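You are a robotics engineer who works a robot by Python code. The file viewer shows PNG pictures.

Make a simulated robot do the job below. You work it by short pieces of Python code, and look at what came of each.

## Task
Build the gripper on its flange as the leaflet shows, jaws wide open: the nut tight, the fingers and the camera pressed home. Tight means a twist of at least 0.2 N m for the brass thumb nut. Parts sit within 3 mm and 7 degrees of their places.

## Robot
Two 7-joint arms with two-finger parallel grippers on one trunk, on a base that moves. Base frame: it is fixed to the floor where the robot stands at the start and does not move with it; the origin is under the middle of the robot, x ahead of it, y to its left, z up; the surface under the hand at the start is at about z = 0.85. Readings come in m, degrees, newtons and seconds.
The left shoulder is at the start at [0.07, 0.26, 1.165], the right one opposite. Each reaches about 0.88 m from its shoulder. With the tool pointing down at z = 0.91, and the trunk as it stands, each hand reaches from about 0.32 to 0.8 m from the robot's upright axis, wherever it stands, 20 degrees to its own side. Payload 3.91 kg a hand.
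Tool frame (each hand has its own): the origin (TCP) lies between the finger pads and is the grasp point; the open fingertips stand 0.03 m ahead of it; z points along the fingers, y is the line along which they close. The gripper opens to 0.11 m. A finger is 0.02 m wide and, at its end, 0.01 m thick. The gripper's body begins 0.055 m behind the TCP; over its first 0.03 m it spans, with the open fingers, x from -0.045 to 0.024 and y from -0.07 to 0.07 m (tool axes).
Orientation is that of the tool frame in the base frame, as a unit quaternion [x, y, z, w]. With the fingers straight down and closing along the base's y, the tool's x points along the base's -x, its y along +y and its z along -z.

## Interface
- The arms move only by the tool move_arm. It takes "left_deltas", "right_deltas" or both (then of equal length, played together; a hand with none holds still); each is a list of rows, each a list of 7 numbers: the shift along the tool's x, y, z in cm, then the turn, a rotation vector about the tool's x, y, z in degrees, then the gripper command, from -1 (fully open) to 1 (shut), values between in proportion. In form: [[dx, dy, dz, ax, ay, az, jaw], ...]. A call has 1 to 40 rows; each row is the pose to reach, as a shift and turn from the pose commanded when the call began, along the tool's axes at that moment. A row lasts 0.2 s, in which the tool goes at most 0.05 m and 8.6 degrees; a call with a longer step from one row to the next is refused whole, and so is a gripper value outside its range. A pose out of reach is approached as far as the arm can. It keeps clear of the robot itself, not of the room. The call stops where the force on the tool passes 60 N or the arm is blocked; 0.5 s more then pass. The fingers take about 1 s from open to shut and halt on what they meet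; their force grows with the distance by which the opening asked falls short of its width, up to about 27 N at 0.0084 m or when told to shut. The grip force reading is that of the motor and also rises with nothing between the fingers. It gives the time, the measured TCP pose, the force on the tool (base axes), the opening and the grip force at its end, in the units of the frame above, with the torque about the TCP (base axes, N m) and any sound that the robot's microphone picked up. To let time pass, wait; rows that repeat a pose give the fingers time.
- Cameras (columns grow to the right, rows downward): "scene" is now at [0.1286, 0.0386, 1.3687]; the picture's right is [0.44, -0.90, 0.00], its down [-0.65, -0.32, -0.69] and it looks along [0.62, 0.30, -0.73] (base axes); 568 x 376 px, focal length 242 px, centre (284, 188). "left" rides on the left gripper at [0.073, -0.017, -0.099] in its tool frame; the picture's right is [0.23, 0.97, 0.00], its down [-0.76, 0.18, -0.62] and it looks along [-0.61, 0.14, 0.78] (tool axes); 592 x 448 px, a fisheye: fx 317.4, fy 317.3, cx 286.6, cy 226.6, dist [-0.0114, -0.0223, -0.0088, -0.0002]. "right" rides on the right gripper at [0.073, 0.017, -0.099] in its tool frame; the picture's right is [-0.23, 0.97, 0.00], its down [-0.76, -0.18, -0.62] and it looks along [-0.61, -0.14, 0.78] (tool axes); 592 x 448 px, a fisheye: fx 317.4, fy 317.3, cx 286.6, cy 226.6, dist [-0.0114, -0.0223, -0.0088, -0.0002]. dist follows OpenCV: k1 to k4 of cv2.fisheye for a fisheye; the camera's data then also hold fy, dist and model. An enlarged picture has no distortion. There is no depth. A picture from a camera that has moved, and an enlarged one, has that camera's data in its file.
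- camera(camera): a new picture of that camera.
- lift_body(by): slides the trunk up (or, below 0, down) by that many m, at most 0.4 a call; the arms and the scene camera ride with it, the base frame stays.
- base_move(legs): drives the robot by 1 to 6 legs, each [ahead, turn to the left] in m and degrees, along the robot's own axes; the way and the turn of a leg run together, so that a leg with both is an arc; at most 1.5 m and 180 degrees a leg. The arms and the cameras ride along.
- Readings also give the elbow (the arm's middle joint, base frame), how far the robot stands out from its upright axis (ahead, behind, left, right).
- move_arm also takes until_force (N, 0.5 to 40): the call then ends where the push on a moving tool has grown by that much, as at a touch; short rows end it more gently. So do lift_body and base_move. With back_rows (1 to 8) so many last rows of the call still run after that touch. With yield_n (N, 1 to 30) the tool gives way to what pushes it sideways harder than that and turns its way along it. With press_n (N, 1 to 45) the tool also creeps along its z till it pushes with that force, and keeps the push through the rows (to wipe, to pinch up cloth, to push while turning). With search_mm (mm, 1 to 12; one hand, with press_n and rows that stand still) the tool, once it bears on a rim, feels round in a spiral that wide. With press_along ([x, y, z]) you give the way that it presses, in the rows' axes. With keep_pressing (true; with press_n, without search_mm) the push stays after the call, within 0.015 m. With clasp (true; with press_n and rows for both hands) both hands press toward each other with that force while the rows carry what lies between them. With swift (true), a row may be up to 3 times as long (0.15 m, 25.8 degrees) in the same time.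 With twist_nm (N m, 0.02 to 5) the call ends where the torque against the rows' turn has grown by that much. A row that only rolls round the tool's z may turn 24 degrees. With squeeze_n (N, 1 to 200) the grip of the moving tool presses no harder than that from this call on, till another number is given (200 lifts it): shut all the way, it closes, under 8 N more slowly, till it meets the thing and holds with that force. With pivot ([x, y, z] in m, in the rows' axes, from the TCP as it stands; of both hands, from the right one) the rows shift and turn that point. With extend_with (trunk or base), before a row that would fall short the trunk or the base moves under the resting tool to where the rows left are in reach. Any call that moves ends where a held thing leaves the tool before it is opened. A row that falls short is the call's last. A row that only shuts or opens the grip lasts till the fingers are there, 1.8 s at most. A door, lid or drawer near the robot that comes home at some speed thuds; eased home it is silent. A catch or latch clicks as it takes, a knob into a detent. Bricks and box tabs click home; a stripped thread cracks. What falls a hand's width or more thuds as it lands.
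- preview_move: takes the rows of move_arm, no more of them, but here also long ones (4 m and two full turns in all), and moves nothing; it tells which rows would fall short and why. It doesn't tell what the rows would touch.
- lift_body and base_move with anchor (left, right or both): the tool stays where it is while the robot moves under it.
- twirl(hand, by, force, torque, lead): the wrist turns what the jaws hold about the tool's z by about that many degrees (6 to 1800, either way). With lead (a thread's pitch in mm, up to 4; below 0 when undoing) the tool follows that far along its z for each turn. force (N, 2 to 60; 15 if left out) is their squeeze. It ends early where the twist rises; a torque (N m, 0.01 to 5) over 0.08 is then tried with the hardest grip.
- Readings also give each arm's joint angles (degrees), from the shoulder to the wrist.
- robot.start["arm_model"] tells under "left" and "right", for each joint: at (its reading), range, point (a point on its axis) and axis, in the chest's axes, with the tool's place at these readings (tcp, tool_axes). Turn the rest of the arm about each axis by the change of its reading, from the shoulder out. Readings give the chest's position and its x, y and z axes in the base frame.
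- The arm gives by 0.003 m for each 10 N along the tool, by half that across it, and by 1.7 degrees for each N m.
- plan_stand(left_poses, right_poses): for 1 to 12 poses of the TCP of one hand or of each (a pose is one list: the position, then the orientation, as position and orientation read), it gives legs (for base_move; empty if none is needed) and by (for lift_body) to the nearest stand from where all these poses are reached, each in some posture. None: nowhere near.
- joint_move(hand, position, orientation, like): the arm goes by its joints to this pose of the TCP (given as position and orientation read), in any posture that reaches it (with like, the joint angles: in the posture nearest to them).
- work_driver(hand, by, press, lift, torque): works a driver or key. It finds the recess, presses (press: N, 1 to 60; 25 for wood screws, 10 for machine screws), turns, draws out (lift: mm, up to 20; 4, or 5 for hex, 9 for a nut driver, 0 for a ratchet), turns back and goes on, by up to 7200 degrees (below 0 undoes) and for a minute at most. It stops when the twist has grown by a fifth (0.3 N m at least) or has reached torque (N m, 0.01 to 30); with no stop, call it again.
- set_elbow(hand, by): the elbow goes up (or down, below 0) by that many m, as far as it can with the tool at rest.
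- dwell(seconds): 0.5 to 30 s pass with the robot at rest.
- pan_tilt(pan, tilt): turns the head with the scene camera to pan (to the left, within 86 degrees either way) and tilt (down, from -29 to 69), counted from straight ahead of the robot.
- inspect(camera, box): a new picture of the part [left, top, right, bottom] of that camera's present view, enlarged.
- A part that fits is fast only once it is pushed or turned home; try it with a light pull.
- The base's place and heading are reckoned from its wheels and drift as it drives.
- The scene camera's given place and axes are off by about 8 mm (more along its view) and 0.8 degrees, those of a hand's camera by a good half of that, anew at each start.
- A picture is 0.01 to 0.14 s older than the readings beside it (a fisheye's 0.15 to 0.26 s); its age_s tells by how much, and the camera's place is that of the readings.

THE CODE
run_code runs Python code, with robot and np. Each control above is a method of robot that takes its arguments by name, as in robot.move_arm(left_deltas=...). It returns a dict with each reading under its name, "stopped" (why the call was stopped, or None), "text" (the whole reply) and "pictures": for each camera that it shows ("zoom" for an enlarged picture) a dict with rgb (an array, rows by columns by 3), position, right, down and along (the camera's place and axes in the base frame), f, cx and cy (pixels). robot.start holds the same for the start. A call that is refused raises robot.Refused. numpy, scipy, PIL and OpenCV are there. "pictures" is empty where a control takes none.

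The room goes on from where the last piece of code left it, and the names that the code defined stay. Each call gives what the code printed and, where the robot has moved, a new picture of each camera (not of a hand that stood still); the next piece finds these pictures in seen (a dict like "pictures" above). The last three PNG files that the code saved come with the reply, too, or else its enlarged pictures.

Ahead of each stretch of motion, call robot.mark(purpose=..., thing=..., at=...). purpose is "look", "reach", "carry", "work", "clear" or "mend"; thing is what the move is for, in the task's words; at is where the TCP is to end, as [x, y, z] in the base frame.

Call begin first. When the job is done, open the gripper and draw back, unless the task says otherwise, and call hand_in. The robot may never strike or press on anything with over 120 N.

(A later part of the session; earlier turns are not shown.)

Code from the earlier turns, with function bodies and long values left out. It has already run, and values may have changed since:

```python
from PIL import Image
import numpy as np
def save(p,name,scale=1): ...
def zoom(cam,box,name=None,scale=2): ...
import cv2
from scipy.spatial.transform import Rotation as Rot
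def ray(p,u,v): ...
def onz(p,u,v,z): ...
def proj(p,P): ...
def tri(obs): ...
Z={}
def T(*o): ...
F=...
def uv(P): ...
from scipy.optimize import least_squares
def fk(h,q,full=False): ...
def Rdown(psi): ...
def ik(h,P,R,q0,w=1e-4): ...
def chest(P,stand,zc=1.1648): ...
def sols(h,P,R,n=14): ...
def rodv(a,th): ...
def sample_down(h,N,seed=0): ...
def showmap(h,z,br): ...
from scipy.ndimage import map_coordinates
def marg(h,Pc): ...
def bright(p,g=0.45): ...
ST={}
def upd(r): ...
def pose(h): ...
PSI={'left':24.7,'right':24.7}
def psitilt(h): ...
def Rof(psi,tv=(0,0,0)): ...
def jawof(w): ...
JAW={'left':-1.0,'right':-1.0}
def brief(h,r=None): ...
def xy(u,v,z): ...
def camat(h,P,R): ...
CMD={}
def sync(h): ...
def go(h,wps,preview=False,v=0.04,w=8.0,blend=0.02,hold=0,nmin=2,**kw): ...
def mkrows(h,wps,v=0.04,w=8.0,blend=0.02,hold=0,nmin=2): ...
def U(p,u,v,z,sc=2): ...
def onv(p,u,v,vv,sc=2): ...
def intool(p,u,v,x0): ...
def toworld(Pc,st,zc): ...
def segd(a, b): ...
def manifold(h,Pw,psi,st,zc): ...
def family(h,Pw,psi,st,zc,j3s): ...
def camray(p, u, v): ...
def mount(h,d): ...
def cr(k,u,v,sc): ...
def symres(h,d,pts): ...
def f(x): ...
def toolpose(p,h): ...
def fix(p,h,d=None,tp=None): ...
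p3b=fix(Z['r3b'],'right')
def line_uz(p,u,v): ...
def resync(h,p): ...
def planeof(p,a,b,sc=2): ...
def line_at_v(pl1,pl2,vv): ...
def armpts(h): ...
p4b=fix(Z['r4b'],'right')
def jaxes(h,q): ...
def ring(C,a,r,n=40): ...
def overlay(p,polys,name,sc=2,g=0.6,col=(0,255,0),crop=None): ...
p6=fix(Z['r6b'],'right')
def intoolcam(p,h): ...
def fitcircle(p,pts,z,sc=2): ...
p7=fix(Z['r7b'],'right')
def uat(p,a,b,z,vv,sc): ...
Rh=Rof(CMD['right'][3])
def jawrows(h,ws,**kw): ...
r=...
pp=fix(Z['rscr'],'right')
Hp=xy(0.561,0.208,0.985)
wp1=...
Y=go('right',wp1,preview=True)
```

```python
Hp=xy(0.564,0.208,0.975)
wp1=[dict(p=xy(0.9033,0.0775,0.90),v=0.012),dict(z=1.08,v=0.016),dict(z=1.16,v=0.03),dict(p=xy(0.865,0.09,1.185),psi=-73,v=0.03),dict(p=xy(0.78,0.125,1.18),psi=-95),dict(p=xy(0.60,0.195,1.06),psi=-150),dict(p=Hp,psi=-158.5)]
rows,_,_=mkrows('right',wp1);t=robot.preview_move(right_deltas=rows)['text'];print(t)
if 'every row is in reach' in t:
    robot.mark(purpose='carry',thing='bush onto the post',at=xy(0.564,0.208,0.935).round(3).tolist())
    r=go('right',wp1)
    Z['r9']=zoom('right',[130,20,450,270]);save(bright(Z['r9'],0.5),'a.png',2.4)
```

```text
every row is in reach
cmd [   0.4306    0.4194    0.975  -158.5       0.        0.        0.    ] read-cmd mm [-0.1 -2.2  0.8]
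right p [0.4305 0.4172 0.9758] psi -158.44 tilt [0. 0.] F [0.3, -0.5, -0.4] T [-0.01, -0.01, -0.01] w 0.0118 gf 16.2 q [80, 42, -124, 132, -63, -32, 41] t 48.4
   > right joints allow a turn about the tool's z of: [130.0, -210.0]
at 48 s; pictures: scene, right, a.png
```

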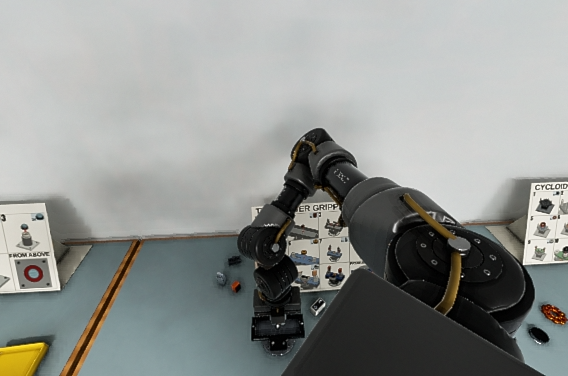

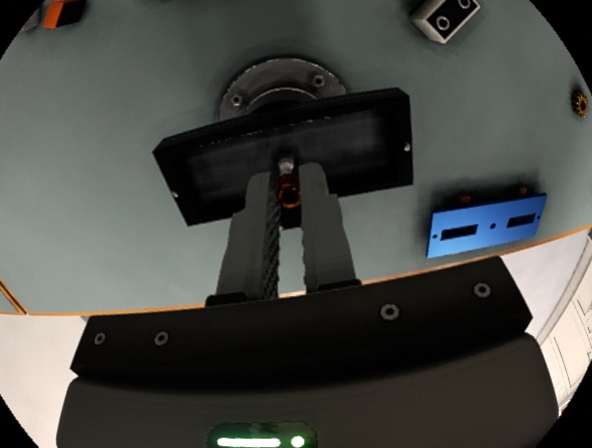

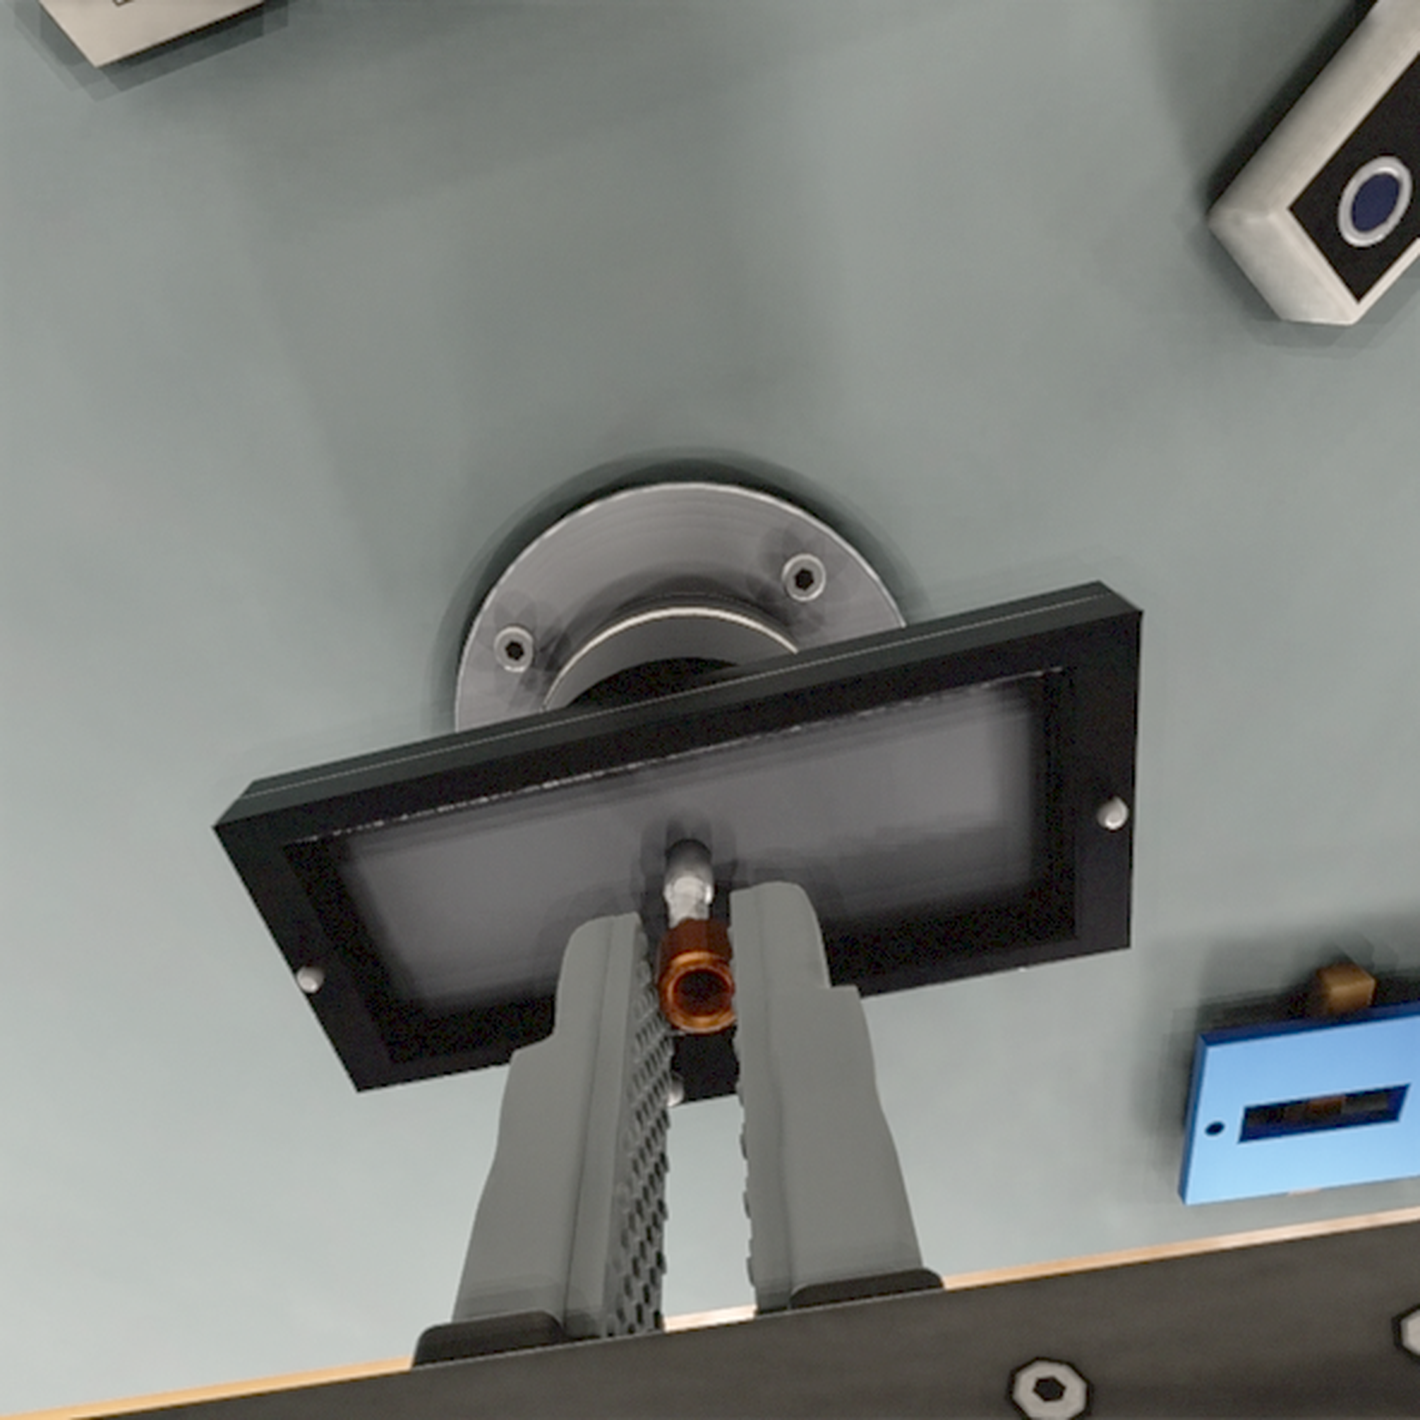

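```python
HP0=dict(hw=28,pl=62,pw=20,dep=12,th=20,pe=67,pz=4,post=14,sx=-41,sy=14,sz=2,shx=-52,shy=22.5,shz=-12,fs=26,fz=-56)
def hpts(m):
    L=72;d={}
    for n,sx,sy in (('NL',-1,1),('NR',-1,-1),('FL',1,1),('FR',1,-1)):
        d['c'+n]=(sx*m['hw'],sy*L,0);d['b'+n]=(sx*m['hw'],sy*L,-m['th']);d['p'+n]=(sx*m['pw'],sy*m['pl'],0);d['s'+n]=(sx*m['fs'],sy*m['fs'],m['fz'])
    d.update(pinL=(0,m['pe'],m['pz']),pinR=(0,-m['pe'],m['pz']),post=(0,0,m['post']),spL=(m['sx'],m['sy'],m['sz']),spR=(m['sx'],-m['sy'],m['sz']),shL=(m['shx'],m['shy'],m['shz']),shR=(m['shx'],-m['shy'],m['shz']),postbase=(0,0,-m['dep']))
    return {k:np.array(v)/1000. for k,v in d.items()}
OBS={}
for k,o in F.items():
    for v,a,b_ in o: OBS.setdefault(v,{})[k]=(a/2,b_/2)
OBS['hs'].update({k:(a/2,b_/2) for k,(a,b_) in dict(bNL=(136,424),bNR=(895,451),bFR=(962,235),pNR=(833,357),pNL=(160,336),sNL=(423,575),sNR=(716,584)).items()})
OBS['hl'].update({k:(a/2,b_/2) for k,(a,b_) in dict(bNL=(1036,529),bNR=(226,680),sNL=(822,516),pFL=(1037,877)).items()})
OBS['hr'].update({k:(a/2,b_/2) for k,(a,b_) in dict(bNR=(442,928),bFR=(444,1090),sNR=(486,838)).items()})
OBS['r0h']={k:(a/2,b_/2) for k,(a,b_) in dict(cNR=(160,624),cFR=(289,1005),cFL=(1123,824),cNL=(1064,409),pinL=(1066,635),pinR=(246,822),post=(646,737),spL=(665,383),spR=(485,427),shR=(425,344),shL=(703,274),sNL=(808,442)).items()}
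OBS['r9']={k:(a/2.4,b_/2.4) for k,(a,b_) in dict(cFL=(214,827),cFR=(1143,611),cNR=(1130,947),cNL=(358,1092),bFL=(254,781),bFR=(1099,581),pFL=(284,845),pFR=(1074,668),sFL=(514,650),sFR=(804,579),pinL=(307,983),pinR=(1113,819)).items()}
views=list(OBS);mk=list(HP0)
def campose(x):  # camera in the housing frame
    return x[:3],Rot.from_rotvec(x[3:6]).as_matrix()
def withpose(p,C,R):
    q=dict(p);q['position']=C;q['right'],q['down'],q['along']=R.T;return q
def initpose(p,Hpos,Hyaw):
    Rh=Rot.from_euler('z',Hyaw,degrees=True).as_matrix();M=np.array([p['right'],p['down'],p['along']]).T
    return np.r_[Rh.T@(p['position']-Hpos),Rot.from_matrix(Rh.T@M).as_rotvec()]
x0=np.concatenate([initpose(Z[v],np.array([0.4245,0.437,0.912]) if v[0]=='h' else xy(0.564,0.208,0.911),22.8) for v in views]+[np.array([HP0[k] for k in mk])/1000])
def f(x):
    m=dict(zip(mk,x[6*len(views):]*1000));d=hpts(m);out=[]
    for i,v in enumerate(views):
        q=withpose(Z[v],*campose(x[6*i:6*i+6]));ks=list(OBS[v])
        out+=list((proj(q,np.array([d[k] for k in ks]))-np.array([OBS[v][k] for k in ks])).ravel())
    return np.array(out)
s_=least_squares(f,x0,x_scale=0.001,loss='soft_l1',f_scale=0.7)
HM=dict(zip(mk,s_.x[6*len(views):]*1000));print({k:round(v,2) for k,v in HM.items()},'rms',np.sqrt(np.mean(s_.fun**2)))
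for i,v in enumerate(views):
    C,R=campose(s_.x[6*i:6*i+6]);p=Z[v] if v in('hs','hl') else fix(Z[v],'right');M=np.array([p['right'],p['down'],p['along']]).T
    Rh=M@R.T;print(v,C,'housing in base',p['position']-Rh@C,Rot.from_matrix(Rh).as_euler('xyz',degrees=True))
X9=s_.x[6*views.index('r9'):][:6]
```

```text
{'hw': np.float64(27.92), 'pl': np.float64(62.44), 'pw': np.float64(22.5), 'dep': np.float64(10.11), 'th': np.float64(19.22), 'pe': np.float64(67.23), 'pz': np.float64(4.95), 'post': np.float64(12.08), 'sx': np.float64(-42.29), 'sy': np.float64(14.02), 'sz': np.float64(0.44), 'shx': np.float64(-53.6), 'shy': np.float64(22.11), 'shz': np.float64(-12.46), 'fs': np.float64(29.1), 'fz': np.float64(-60.09)} rms 0.4624086757845384
hs [-0.4277 -0.2498  0.452 ] housing in base [0.4215 0.4347 0.9138] [-0.1752  0.2907 23.2358]
hl [-0.0962  0.1112  0.353 ] housing in base [0.425  0.4363 0.9141] [ 0.1202 -0.2517 22.787 ]
hr [-0.1728 -0.3038  0.3047] housing in base [0.4219 0.4329 0.9172] [-0.1965 -0.4582 22.3863]
r0h [-0.0479  0.0647  0.4641] housing in base [0.4267 0.4228 0.918 ] [-0.3194  0.0394 22.0961]
r9 [ 0.0788 -0.018   0.1567] housing in base [0.4285 0.419  0.9176] [ 0.252   0.0603 20.9218]
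at 48 s; pictures: none, as the robot has not moved
```

```python
from scipy.ndimage import gaussian_filter
def box(x0,x1,y0,y1,z0,z1): return np.array([[x0,y0,z0],[x1,y1,z1]])/1000.
def boxedges(b,which='tbv'):
    (x0,y0,z0),(x1,y1,z1)=b;cs=[(x0,y0),(x1,y0),(x1,y1),(x0,y1)];E=[]
    for i in range(4):
        a,b_=cs[i],cs[(i+1)%4]
        if 't' in which: E.append(np.array([[*a,z1],[*b_,z1]]))
        if 'b' in which: E.append(np.array([[*a,z0],[*b_,z0]]))
        if 'v' in which: E.append(np.array([[*a,z0],[*a,z1]]))
    return E
def circ(cx,cy,z,r,n=16):
    t=np.linspace(0,2*np.pi,n+1);Q=np.c_[cx+r*np.cos(t),cy+r*np.sin(t),np.full(n+1,z)]/1000.
    return [Q[i:i+2] for i in range(n)]
def hits(C,Q,b,eps=2e-4):
    d=Q-C;d=np.where(abs(d)<1e-12,1e-12,d)
    t0=(b[0]+eps-C)/d;t1=(b[1]-eps-C)/d
    tn=np.minimum(t0,t1).max(1);tf=np.maximum(t0,t1).min(1)
    return (tn<tf)&(tn<1-1e-4)&(tf>0)
def handboxes(w,extra=()):
    hw=w*500
    return [box(-12,12,hw-1,hw+11,-60,31.5),box(-12,12,-hw-11,-hw+1,-60,31.5),box(-12,12,hw-1,hw+17,-60,13),box(-12,12,-hw-17,-hw+1,-60,13),box(-30,25,-72,72,-85,-52)]+list(extra)
def samples(E,step=0.002,trim=0.0008):
    Q=[];T_=[];I=[]
    for i,e in enumerate(E):
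        L=np.linalg.norm(e[1]-e[0]);tr=min(trim/L,0.5) if L>0.004 else 0.5;n=max(1,int(L/step))
        for t in (np.linspace(tr,1-tr,n) if n>1 else [0.5]): Q.append(e[0]+t*(e[1]-e[0]));T_.append((e[1]-e[0])/L);I.append(i)
    return np.array(Q),np.array(T_),np.array(I)
def findedges(p,img,Qw,Tw,rad):
    a=proj(p,Qw);t=proj(p,Qw+Tw*2e-4)-a;t/=np.linalg.norm(t,axis=1)[:,None]+1e-12;n=np.c_[-t[:,1],t[:,0]]
    ss=np.arange(-rad-1,rad+1.01,0.25);prof=0
    for k in (-1,0,1):
        X=a[:,None,:]+ss[None,:,None]*n[:,None,:]+k*t[:,None,:]-0.5
        prof=prof+np.stack([map_coordinates(img[...,ch],[X[...,1],X[...,0]],order=1,mode='nearest') for ch in range(3)],-1)/3
    g=np.linalg.norm(prof[:,4:]-prof[:,:-4],axis=2);sm=ss[2:-2]
    j=np.argmax(g*(1-0.35*(sm/(rad+1))**2),1);ok=(j>0)&(j<len(sm)-1);j=np.clip(j,1,len(sm)-2);ii=np.arange(len(j))
    g0,g1,g2=g[ii,j-1],g[ii,j],g[ii,j+1];off=np.clip(0.5*(g0-g2)/np.minimum(g0-2*g1+g2,-1e-6),-1,1)
    H_,W_=img.shape[:2];ok&=(a[:,0]>3)&(a[:,0]<W_-3)&(a[:,1]>3)&(a[:,1]<H_-3)
    return a+(sm[j]+0.25*off)[:,None]*n,n,g1,ok
def edgefit(pics,model,x0,pose_of,occ=(),rads=(6,3,2,1.5),gmin=8,prior=None,step=0.002,gam=0.6,name=None,sc=2,crop=None):
    """pics: pictures with their pose in a common frame; pose_of(x)->(t,R) of the object there; model(x)->(edges,solid boxes);
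    occ: (t,R,boxes) occluders in the common frame"""
    imgs=[gaussian_filter(255*(p['rgb']/255.)**gam,(0.7,0.7,0)) for p in pics];x=np.array(x0,float)
    E,_=model(x);Q0,T0,I0=samples(E,step)
    fr=np.array([np.dot(q-E[i][0],E[i][1]-E[i][0])/np.sum((E[i][1]-E[i][0])**2) for q,i in zip(Q0,I0)])
    def pts(x):
        E=np.array(model(x)[0]);t,R=pose_of(x);Q=E[I0,0]+fr[:,None]*(E[I0,1]-E[I0,0]);T_=E[I0,1]-E[I0,0]
        return Q,Q@R.T+t,(T_/np.linalg.norm(T_,axis=1)[:,None])@R.T
    for rad in rads:
        M=[];Q,Qw,Tw=pts(x);t,R=pose_of(x);B=model(x)[1]
        for p,img in zip(pics,imgs):
            vis=np.ones(len(Q),bool);Cc=R.T@(p['position']-t)
            for b_ in B: vis&=~hits(Cc,Q,b_)
            for to,Ro,Bo in occ:
                for b_ in Bo: vis&=~hits(Ro.T@(p['position']-to),(Qw-to)@Ro,b_,0)
            m,n,g,ok=findedges(p,img,Qw,Tw,rad);k=vis&ok&(g>gmin);M.append((k,m[k],n[k],np.minimum(g[k]/30,1)**0.5,vis))
        def f(x):
            Qw=pts(x)[1];o=[(((proj(p,Qw[k])-m)*n).sum(1)*w) for p,(k,m,n,w,_) in zip(pics,M)]
            return np.concatenate(o+([prior(x)] if prior else []))
        s_=least_squares(f,x,x_scale=0.001,loss='cauchy',f_scale=max(0.4,rad/5));x=s_.x
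    sd=np.sqrt(np.diag(np.linalg.pinv(s_.jac.T@s_.jac)))*0.5
    if name:
        Qw=pts(x)[1];ims=[]
        for p,(k,m,n,w,vis) in zip(pics,M):
            im=np.array(Image.fromarray(bright(p,0.55)).resize((int(p['rgb'].shape[1]*sc),int(p['rgb'].shape[0]*sc)),Image.LANCZOS));A_=proj(p,Qw)*sc-0.5
            for a,kk,vv in zip(A_,k,vis):
                if vv and np.isfinite(a).all() and abs(a).max()<1e4: cv2.circle(im,tuple(np.round(a*16).astype(int).tolist()),20,(0,255,0) if kk else (255,0,255),-1,cv2.LINE_AA,4)
            if crop!='all':
                lo=np.maximum(A_[vis].min(0)-40,0).astype(int);hi=(A_[vis].max(0)+40).astype(int);im=im[lo[1]:hi[1],lo[0]:hi[0]]
            ims.append(im)
        H_=max(i.shape[0] for i in ims);Image.fromarray(np.concatenate([np.pad(i,((0,H_-i.shape[0]),(0,0),(0,0))) for i in ims],1)).save(name)
    return x,sd,float(np.median(abs(s_.fun))),sum(m[0].sum() for m in M)
def housing(hw=28,th=19.2,pw=22.5,pl=62.4):
    b0=box(-hw,hw,-72,72,-th,0);sh=box(-53.6,-hw,-22,22,-th,-12.4)
    return boxedges(b0)+boxedges(box(-pw,pw,-pl,pl,-1,0),'t'),[b0,sh]
def p6(x): return x[:3],Rot.from_rotvec(x[3:6]).as_matrix()
def hinit(p,h,Hpos,Hyaw):
    P,R=toolpose(p,h);return np.r_[R.T@(Hpos-P),Rot.from_matrix(R.T@Rot.from_euler('z',Hyaw,degrees=True).as_matrix()).as_rotvec()]
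def report(x,p,h):
    t,R=p6(x);P,Rt=toolpose(p,h);print(' tool in housing mm',np.round(-R.T@t*1000,2),'housing in base',np.round(P+Rt@t,4),'rpy',np.round(Rot.from_matrix(Rt@R).as_euler('xyz',degrees=True),2))
for key,w_,Hpos,Hy in (('r9',0.012,np.array([0.4285,0.419,0.9176]),20.9),('r0h',0.11,np.array([0.4267,0.4228,0.918]),22.1)):
    p=intoolcam(Z[key],'right');occ=[(np.zeros(3),np.eye(3),handboxes(w_,[box(-8,8,-7,7,22,37)]))]
    x,sd,e,n=edgefit([p],lambda x:housing(*(x[6:10]*1000)),np.r_[hinit(Z[key],'right',Hpos,Hy),0.028,0.0192,0.0225,0.0624],p6,occ,name='a.png' if key=='r9' else 'b.png',sc=2.4 if key=='r9' else 1.5,prior=lambda x:(x[6:10]-[0.028,0.0192,0.0225,0.0624])/0.002)
    print(key,x[6:]*1000,sd*1000,e,n);report(x,Z[key],'right')
```

```text
r9 [27.8571 19.0397 22.5601 62.6915] [0.0712 0.0918 0.1111 2.6969 1.5925 5.9445 0.0616 0.2817 0.0719 0.1076] 0.13212251379629647 314
 tool in housing mm [ 0.5  -2.2  56.97] housing in base [0.4288 0.4192 0.9179] rpy [-0.05  1.   21.08]
r0h [27.9658  0.0004 22.5    62.4   ] [0.0315 0.0206 0.2608 0.598  5.1486 5.6162 0.024  0.117  1.     1.    ] 0.0840168358497544 424
 tool in housing mm [ 29.83  51.65 365.02] housing in base [0.4269 0.4227 0.9177] rpy [-0.22  0.03 22.14]
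at 48 s; pictures: a.png, b.png
```

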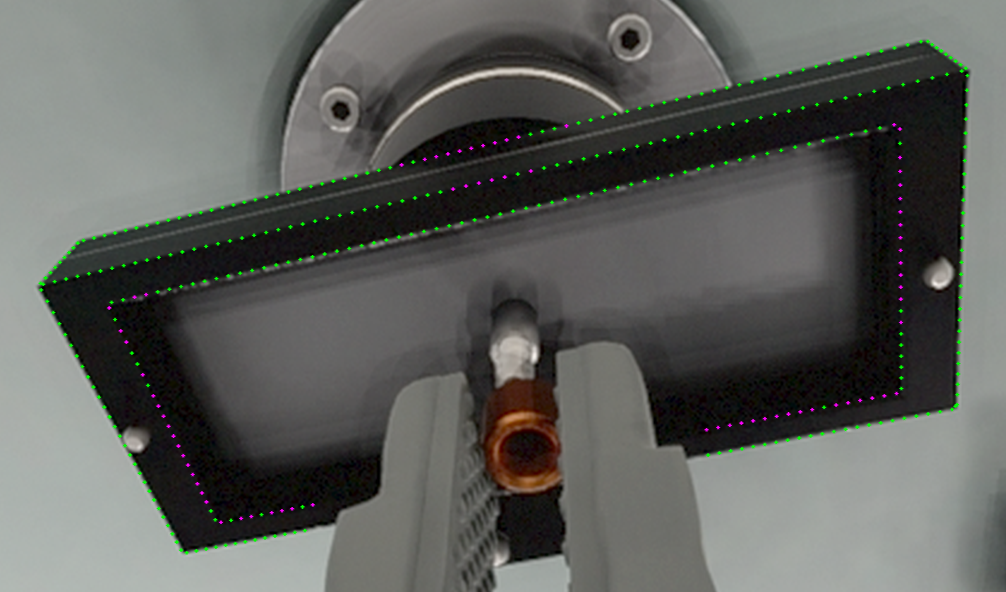

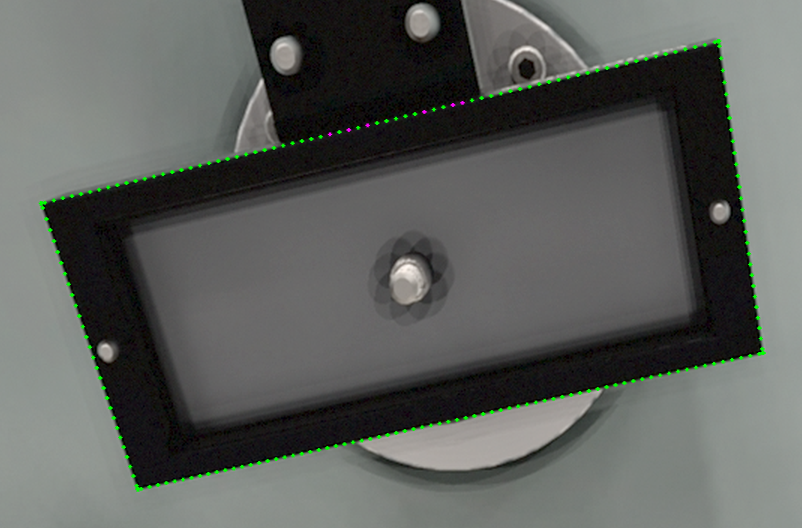

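```python
def lev(Rt):
    # level object: x=(position in the tool frame, yaw in the base frame)
    return lambda x:(x[:3],Rt.T@Rot.from_euler('z',x[3]).as_matrix())
HB={'pos':np.array([0.4288,0.4192,0.9178]),'yaw':21.0}
def hfit(pz,h,w_,extra=(),model=None,name='a.png',rads=(10,5,2.5,1.5),sc=2,tp=None):
    P,Rt=tp if tp is not None else toolpose(pz,h);p=intoolcam(pz,h);occ=[(np.zeros(3),np.eye(3),handboxes(w_,extra))]
    mdl=model or housing(28,19.0,22.5,62.6)
    x,sd,e,n=edgefit([p],lambda x:mdl,np.r_[Rt.T@(HB['pos']-P),np.radians(HB['yaw'])],lev(Rt),occ,rads=rads,name=name,sc=sc)
    t,R=lev(Rt)(x);print('tool in housing mm',np.round(-R.T@t*1000,2),'| housing',np.round(P+Rt@t,4),'yaw %.2f'%np.degrees(x[3]),'sd',np.round(sd*1000,2),'e %.2f n %d'%(e,n))
    return t,R,P,Rt
t9,R9,P9,Rt9=hfit(Z['r9'],'right',0.012,[box(-8,8,-7,7,22,37)],name=None)
Z['r9b']=zoom('right',[245,135,335,225]);pt=intoolcam(Z['r9b'],'right')
save(bright(Z['r9b'],0.5),'a.png',2)
pt8=intoolcam(Z['r8b'],'right')
rim8=[(482,662),(500,606),(545,570),(592,562),(645,574),(650,742),(598,754),(540,742),(500,708)]
bot8=[(483,548),(505,508),(545,483),(590,476),(635,484),(655,495)]
for z in (0.022,0.024,0.026):
    cc,r_,e=fitcircle(pt8,rim8,z);print('top',z,cc*1000,2000*r_,e*1000)
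for z in (0.033,0.035,0.037):
    cc,r_,e=fitcircle(pt8,bot8,z);print('bottom',z,cc*1000,2000*r_,e*1000,'near point',onz(pt8,590/2,476/2,z)*1000)
print('near point top',onz(pt8,592/2,562/2,0.024)*1000)
```

```text
tool in housing mm [ 1.53 -2.11 56.9 ] | housing [0.4288 0.4192 0.918 ] yaw 21.08 sd [0.04 0.03 0.07 0.64] e 0.33 n 316
top 0.022 [-0.0974  0.5176] 12.815274860190476 0.07124732581115653
top 0.024 [-1.3676  0.2351] 13.026635721948862 0.07242239980259918
top 0.026 [-2.6378 -0.0473] 13.237996583707242 0.07359747379404605
bottom 0.033 [-0.7772 -0.0168] 12.98099327660581 0.030254447192724812 near point [ 5.4672  1.5575 33.    ]
bottom 0.035 [-1.952  -0.2839] 13.177281809529937 0.03071193152595921 near point [ 4.3867  1.3143 35.    ]
bottom 0.037 [-3.1269 -0.5509] 13.37357034245409 0.03116941585919462 near point [ 3.3063  1.0711 37.    ]
near point top [ 5.0346  1.5377 24.    ]
at 48 s; pictures: a.png
```

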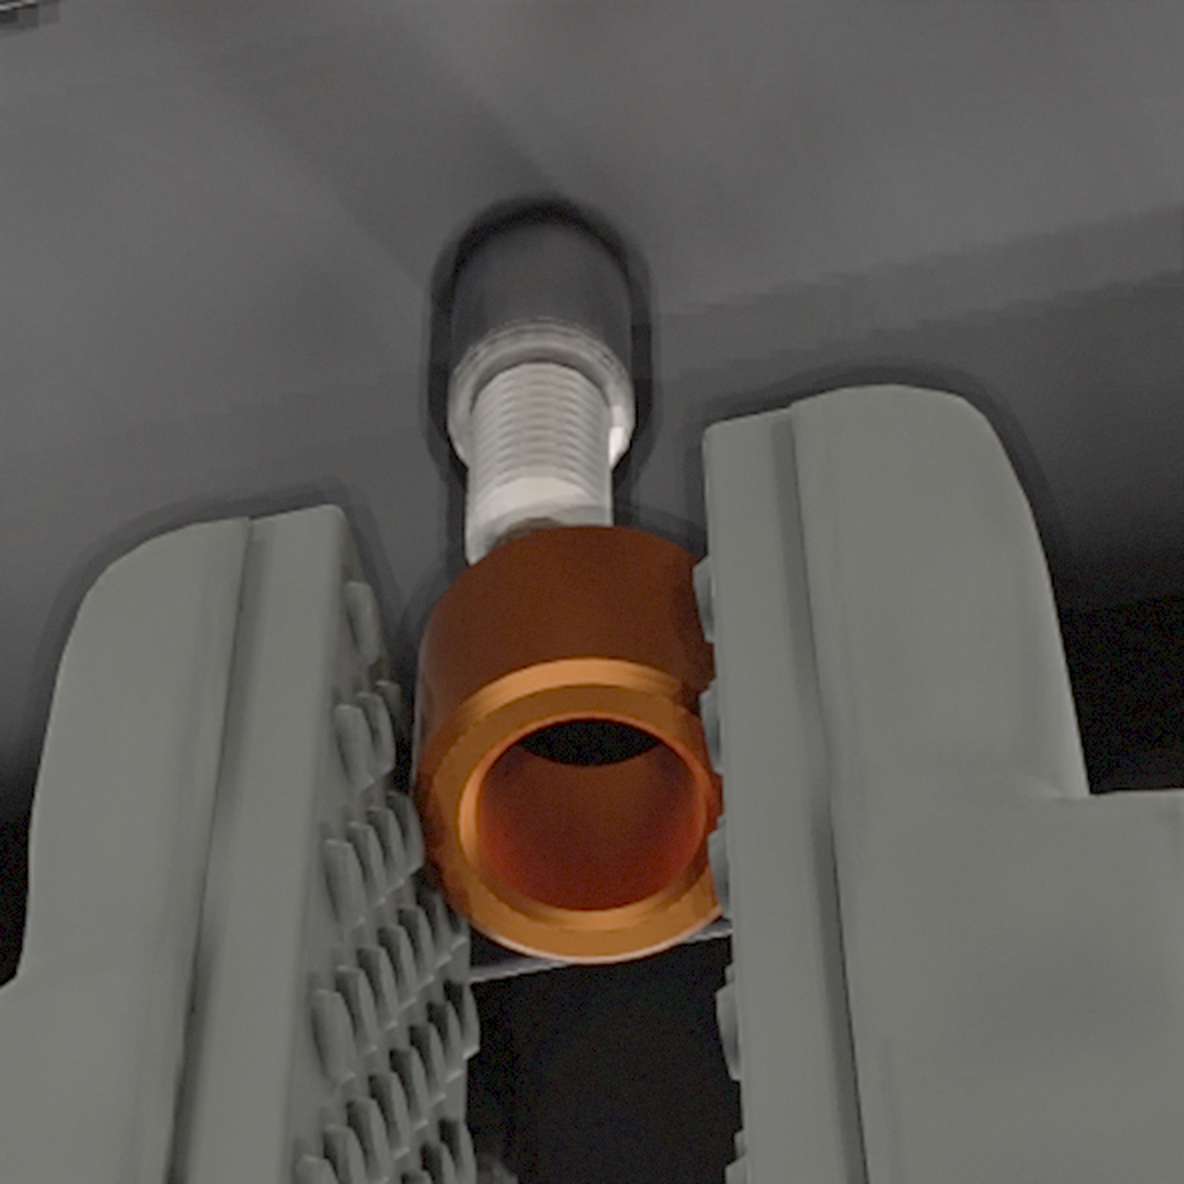

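```python
print('housing origin in tool',t9*1000)
def H2T(t,R,Q): return np.array(Q)@R.T+t
def cpoly(cx,cy,z,r): 
    t=np.linspace(0,2*np.pi,41);return np.c_[cx+r*np.cos(t),cy+r*np.sin(t),np.full(41,z)]/1000.
overlay(pt,[H2T(t9,R9,cpoly(0,0,z,r)) for z,r in ((-11,4),(-1,4),(0,3),(11,3))]+[cpoly(-1.3,0.1,23.9,6.5),cpoly(-1.3,0.1,33.8,6.5),cpoly(-1.3,0.1,23.9,4.3)],'a.png',2,0.5,crop=(350,150,800,1000))
```

```text
housing origin in tool [-1.5081 -2.215  56.8923]
at 48 s; pictures: a.png
```

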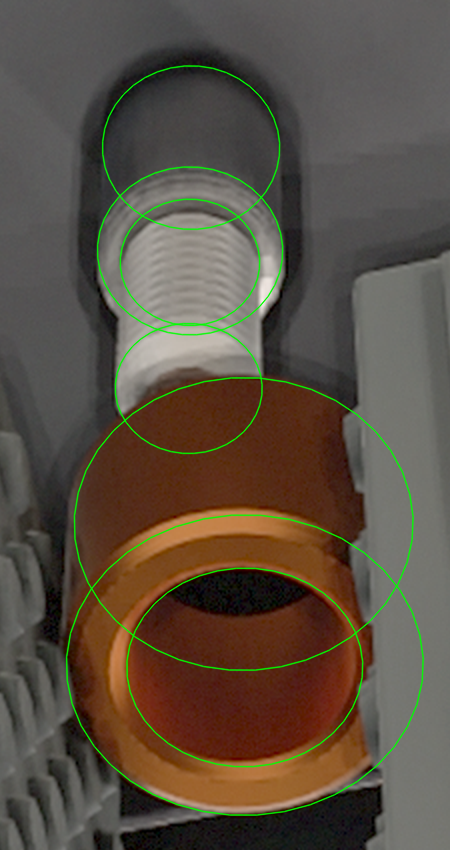

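```python
def tdelta(h,d): return Rof(CMD[h][3],CMD[h][4:7])@np.array(d)/1000.
r=go('right',[dict(dp=tdelta('right',[-0.1,-2.3,4]),v=0.0025),dict(dp=tdelta('right',[0,0,29.8]),v=0.002)],blend=0,until_force=4)
Z['r10']=zoom('right',[100,60,480,300]);Z['r10b']=zoom('right',[245,135,335,225]);save(bright(Z['r10b'],0.5),'b.png',1.5)
t,R,P,Rt=hfit(Z['r10'],'right',0.012,[box(-8,8,-7,7,22,37)],name='a.png',sc=1.8)
```

```text
[synced] stopped: stopped in row 13 (right hand): the force on the tool changed by as much as was asked; the commanded pose now lies on the row's line, as far along as the tool got
right p [0.4304 0.4209 0.9535] psi -158.32 tilt [0. 0.] F [0.0, -1.2, 0.5] T [-0.02, 0.0, 0.03] w 0.0115 gf 15.3 q [77, 42, -123, 128, -60, -33, 37] t 51.4
   > right joints allow a turn about the tool's z of: [130.0, -210.0]
   > stopped in row 13 (right hand): the force on the tool changed by as much as was asked; the commanded pose now lies on the row's line, as far along as the tool got
tool in housing mm [ 1.92  1.03 34.59] | housing [0.4274 0.4187 0.9189] yaw 21.39 sd [0.05 0.03 0.06 0.75] e 0.36 n 326
at 51 s; pictures: scene, right, b.png, a.png
```

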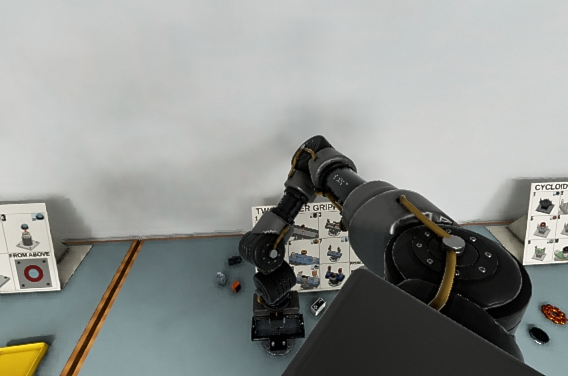

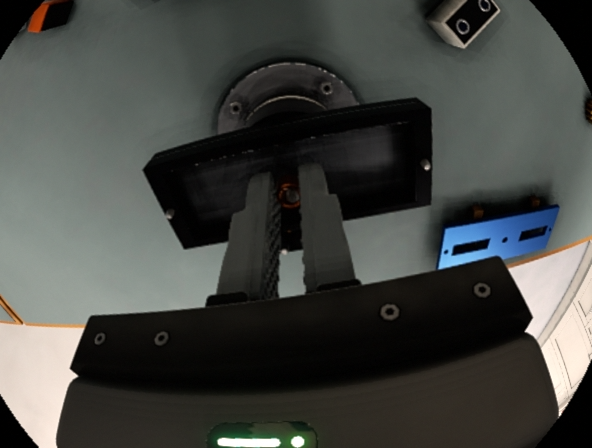

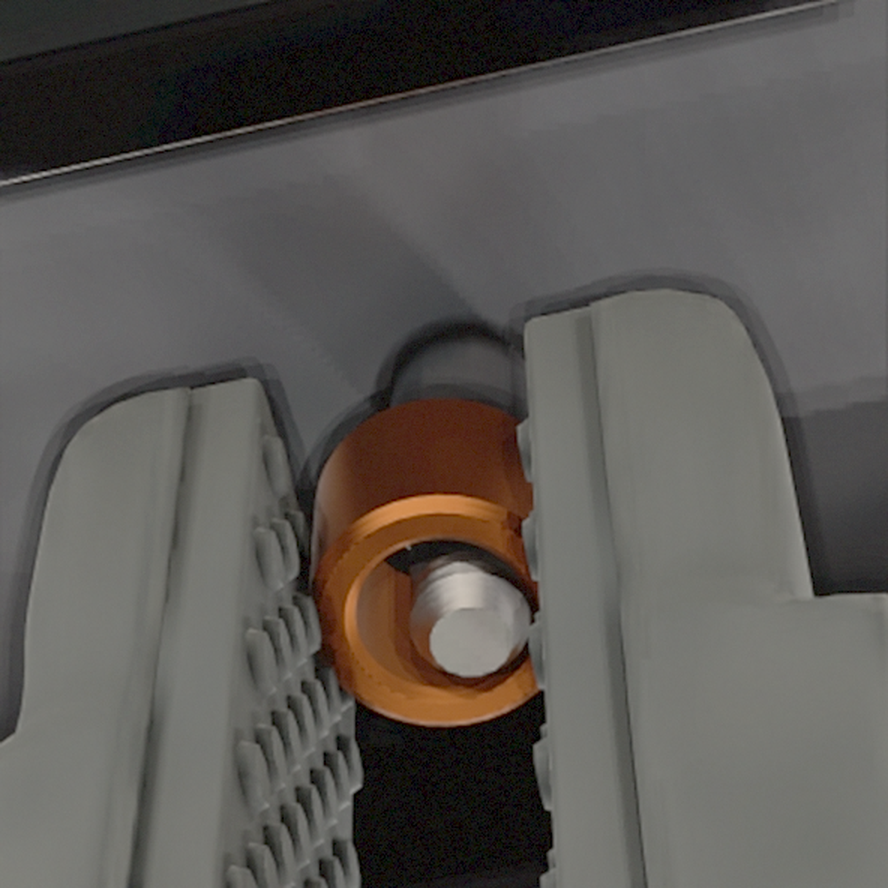

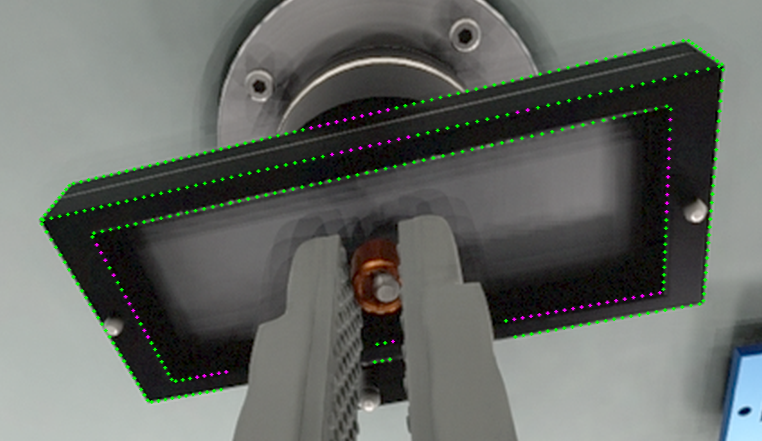

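```python
pt=intoolcam(Z['r10b'],'right');print(t*1000)
for z in (0.021,0.022,0.023):
    cc,r_,e=fitcircle(pt,[(430,642),(441,618),(470,607),(500,618),(511,642),(500,667),(471,677),(441,667)],z,1.5);print('stud',z,cc*1000,2000*r_)
cc,r_,e=fitcircle(pt,[(312,612),(335,545),(385,505),(440,494),(500,505),(520,704),(450,727),(380,712),(335,672)],0.0239,1.5);print('bush',cc*1000,2000*r_)
overlay(pt,[H2T(t,R,cpoly(0,0,z,r)) for z,r in ((-11,4),(12,1.9))],'a.png',1.5,0.5,crop=(250,280,650,780))
```

```text
[-1.941   0.9971 34.5902]
stud 0.021 [-1.2786  1.2886] 3.952334620018443
stud 0.022 [-1.9288  1.1526] 3.9851983300250904
stud 0.023 [-2.579   1.0167] 4.018062040037134
bush [-1.2205  0.1564] 13.242818147046558
at 51 s; pictures: a.png
```

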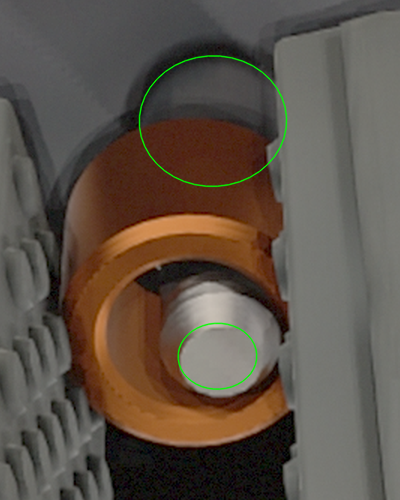

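```python
robot.mark(purpose='work',thing='bush down the post',at=(CMD['right'][:3]+[0,0,-0.011]).round(3).tolist())
CMD['right'][4:7]=0
r=go('right',[dict(dp=tdelta('right',[-0.7,0.95,0]),v=0.0006),dict(dp=tdelta('right',[0,0,12.0]),v=0.0015)],blend=0,until_force=7)
Z['r11']=zoom('right',[100,60,480,300]);Z['r11b']=zoom('right',[245,135,335,225]);save(bright(Z['r11b'],0.5),'b.png',1.5)
t,R,P,Rt=hfit(Z['r11'],'right',0.012,[box(-8,8,-7,7,22,37)],name=None)
```

```text
cmd [   0.4301    0.4198    0.9415 -158.3242    0.        0.        0.    ] read-cmd mm [ 0.3 -1.6 -0.1]
right p [0.4304 0.4182 0.9414] psi -158.32 tilt [0. 0.] F [-0.5, -1.2, 0.9] T [-0.01, -0.01, 0.0] w 0.0115 gf 15.8 q [75, 42, -123, 126, -59, -34, 35] t 53.8
   > right joints allow a turn about the tool's z of: [130.0, -200.0]
tool in housing mm [ 1.3   0.1  23.24] | housing [0.429  0.4199 0.9182] yaw 21.31 sd [0.04 0.03 0.05 0.65] e 0.34 n 324
at 54 s; pictures: scene, right, b.png
```

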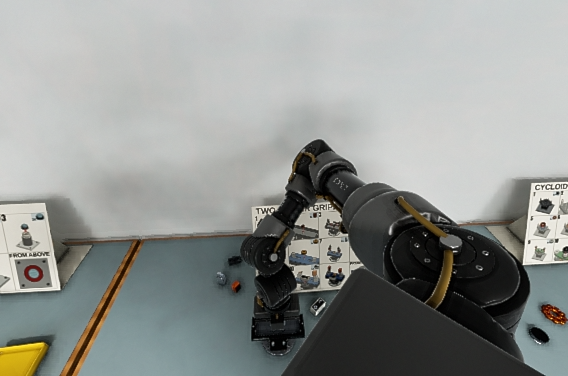

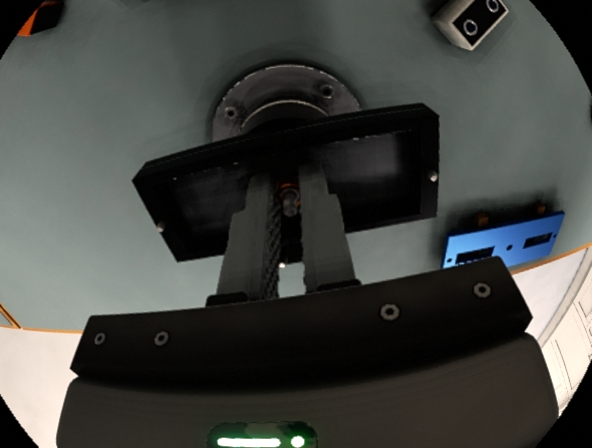

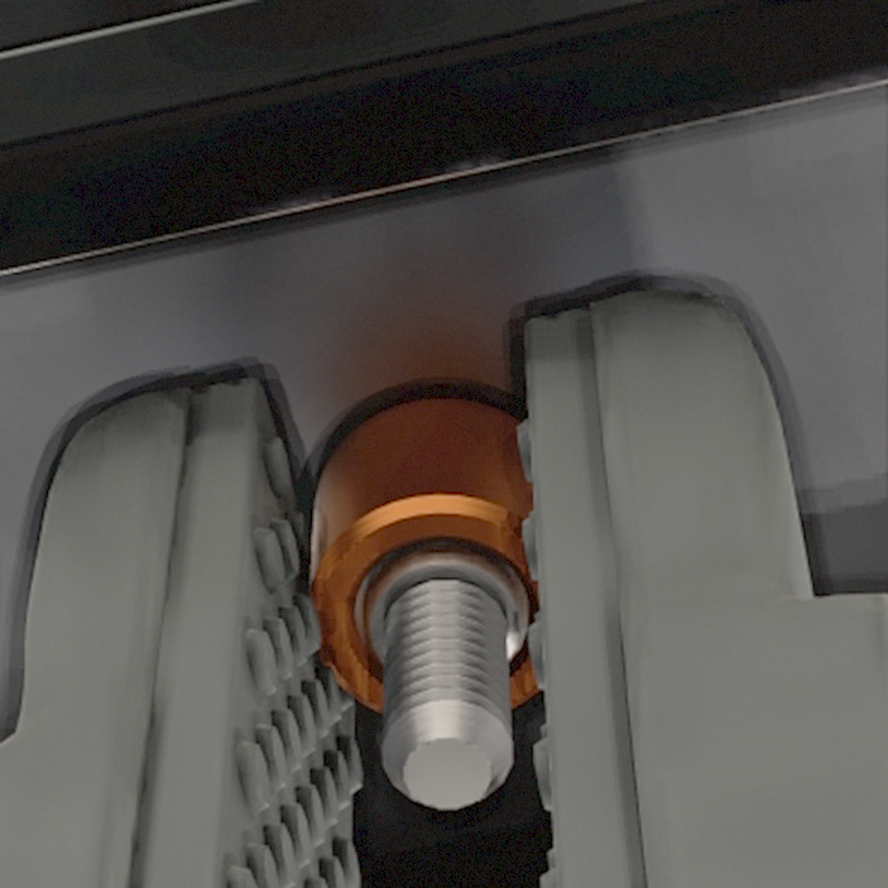

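```python
robot.mark(purpose='clear',thing='bush',at=(CMD['right'][:3]+[0,0,0.05]).round(3).tolist())
r=jawrows('right',[0.022,0.026])
b=uv([*ST['robot x, y, heading'][:2],0]);print(b)
az=np.radians(-9.5)
Pn=xy(b[0]+0.48*np.cos(az),b[1]+0.48*np.sin(az),0.99)
robot.mark(purpose='reach',thing='first rack',at=xy(0.43,-0.2,0.99).round(3).tolist())
wp=[dict(z=0.985,jaw=jawof(0.03),v=0.025),dict(p=Pn,psi=-52,jaw=jawof(0.045))]
rows,_,_=mkrows('right',wp);t=robot.preview_move(right_deltas=rows)['text'];print(t)
if 'every row is in reach' in t:
    r=go('right',wp)
    Z['r12']=zoom('right',[0,0,300,250]);save(bright(Z['r12'],0.55),'a.png',1.6)
    r=upd(robot.base_move(legs=[[0,-44.5]]))
    PSI['right']-=44.5;PSI['left']-=44.5
    for h in ('left','right'): sync(h);CMD[h][4:7]=0
    print(ST['robot x, y, heading'],r['stopped']);brief('right',r);print(uv(pose('right')[0]))
    r=upd(robot.pan_tilt(pan=-8,tilt=60))
```

```text
right p [0.4304 0.4185 0.9412] psi -158.44 tilt [0. 0.] F [-1.0, 0.5, 0.3] T [0.02, -0.01, 0.02] w 0.0256 gf 0.0 q [75, 42, -123, 126, -59, -34, 35] t 54.7
   > right joints allow a turn about the tool's z of: [130.0, -200.0]
[0.1409 0.1886 0.    ]
every row is in reach
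cmd [  0.5167   0.3498   0.99   -52.       0.       0.       0.    ] read-cmd mm [0.2 0.3 0.2]
right p [0.5169 0.3501 0.9902] psi -51.95 tilt [0. 0.] F [-0.5, 0.2, 0.1] T [0.04, -0.01, 0.01] w 0.0445 gf 0.0 q [80, 67, -122, 134, -60, -30, -90] t 58.6
   > right joints allow a turn about the tool's z of: [260.0, -80.0]
[0.0535, 0.2363, 25.5] None
right p [0.4705 0.0016 0.9904] psi -94.94 tilt [-0.16  0.01] F [0.1, -0.1, 0.0] T [0.04, 0.01, -0.02] w 0.0445 gf 0.0 q [80, 67, -122, 134, -61, -30, -90] t 61.5
[ 0.4305 -0.1899  0.9904]
at 63 s; pictures: scene, right, left, a.png
```

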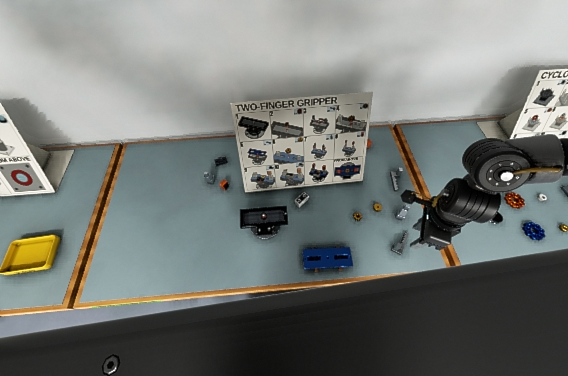

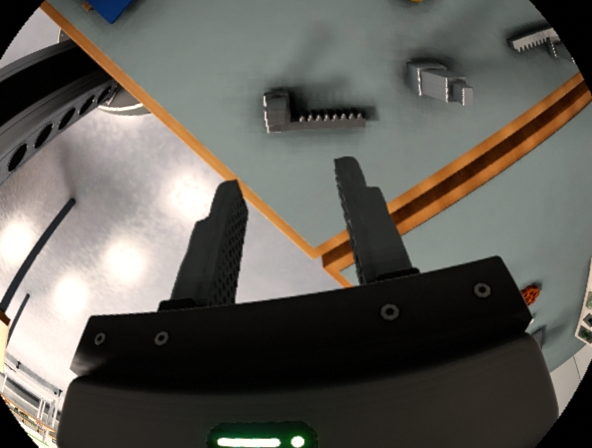

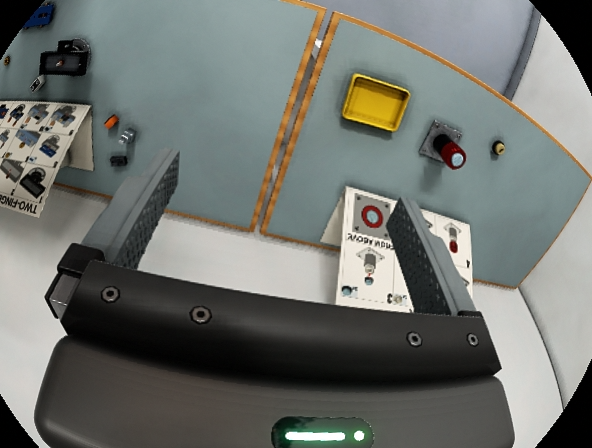

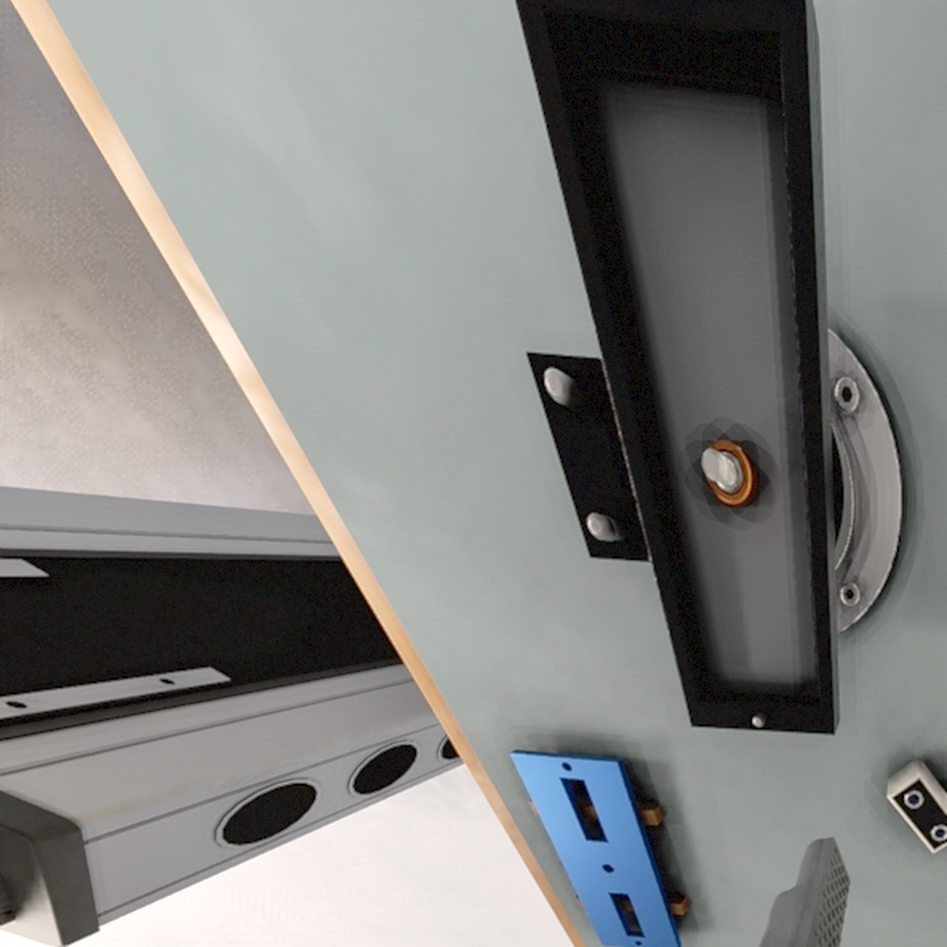

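```python
Z['r13']=zoom('right',[252,60,382,170]);save(bright(Z['r13'],0.6),'a.png',2.2)
Z['r13f']=zoom('right',[395,35,485,125])
Z['s13']=zoom('scene',[365,195,455,260]);save(bright(Z['s13'],0.7),'b.png',2)
Z['s13h']=zoom('scene',[225,185,320,248])
Z['l13h']=zoom('left',[0,20,110,120])
```

```text
at 63 s; pictures: a.png, b.png
```

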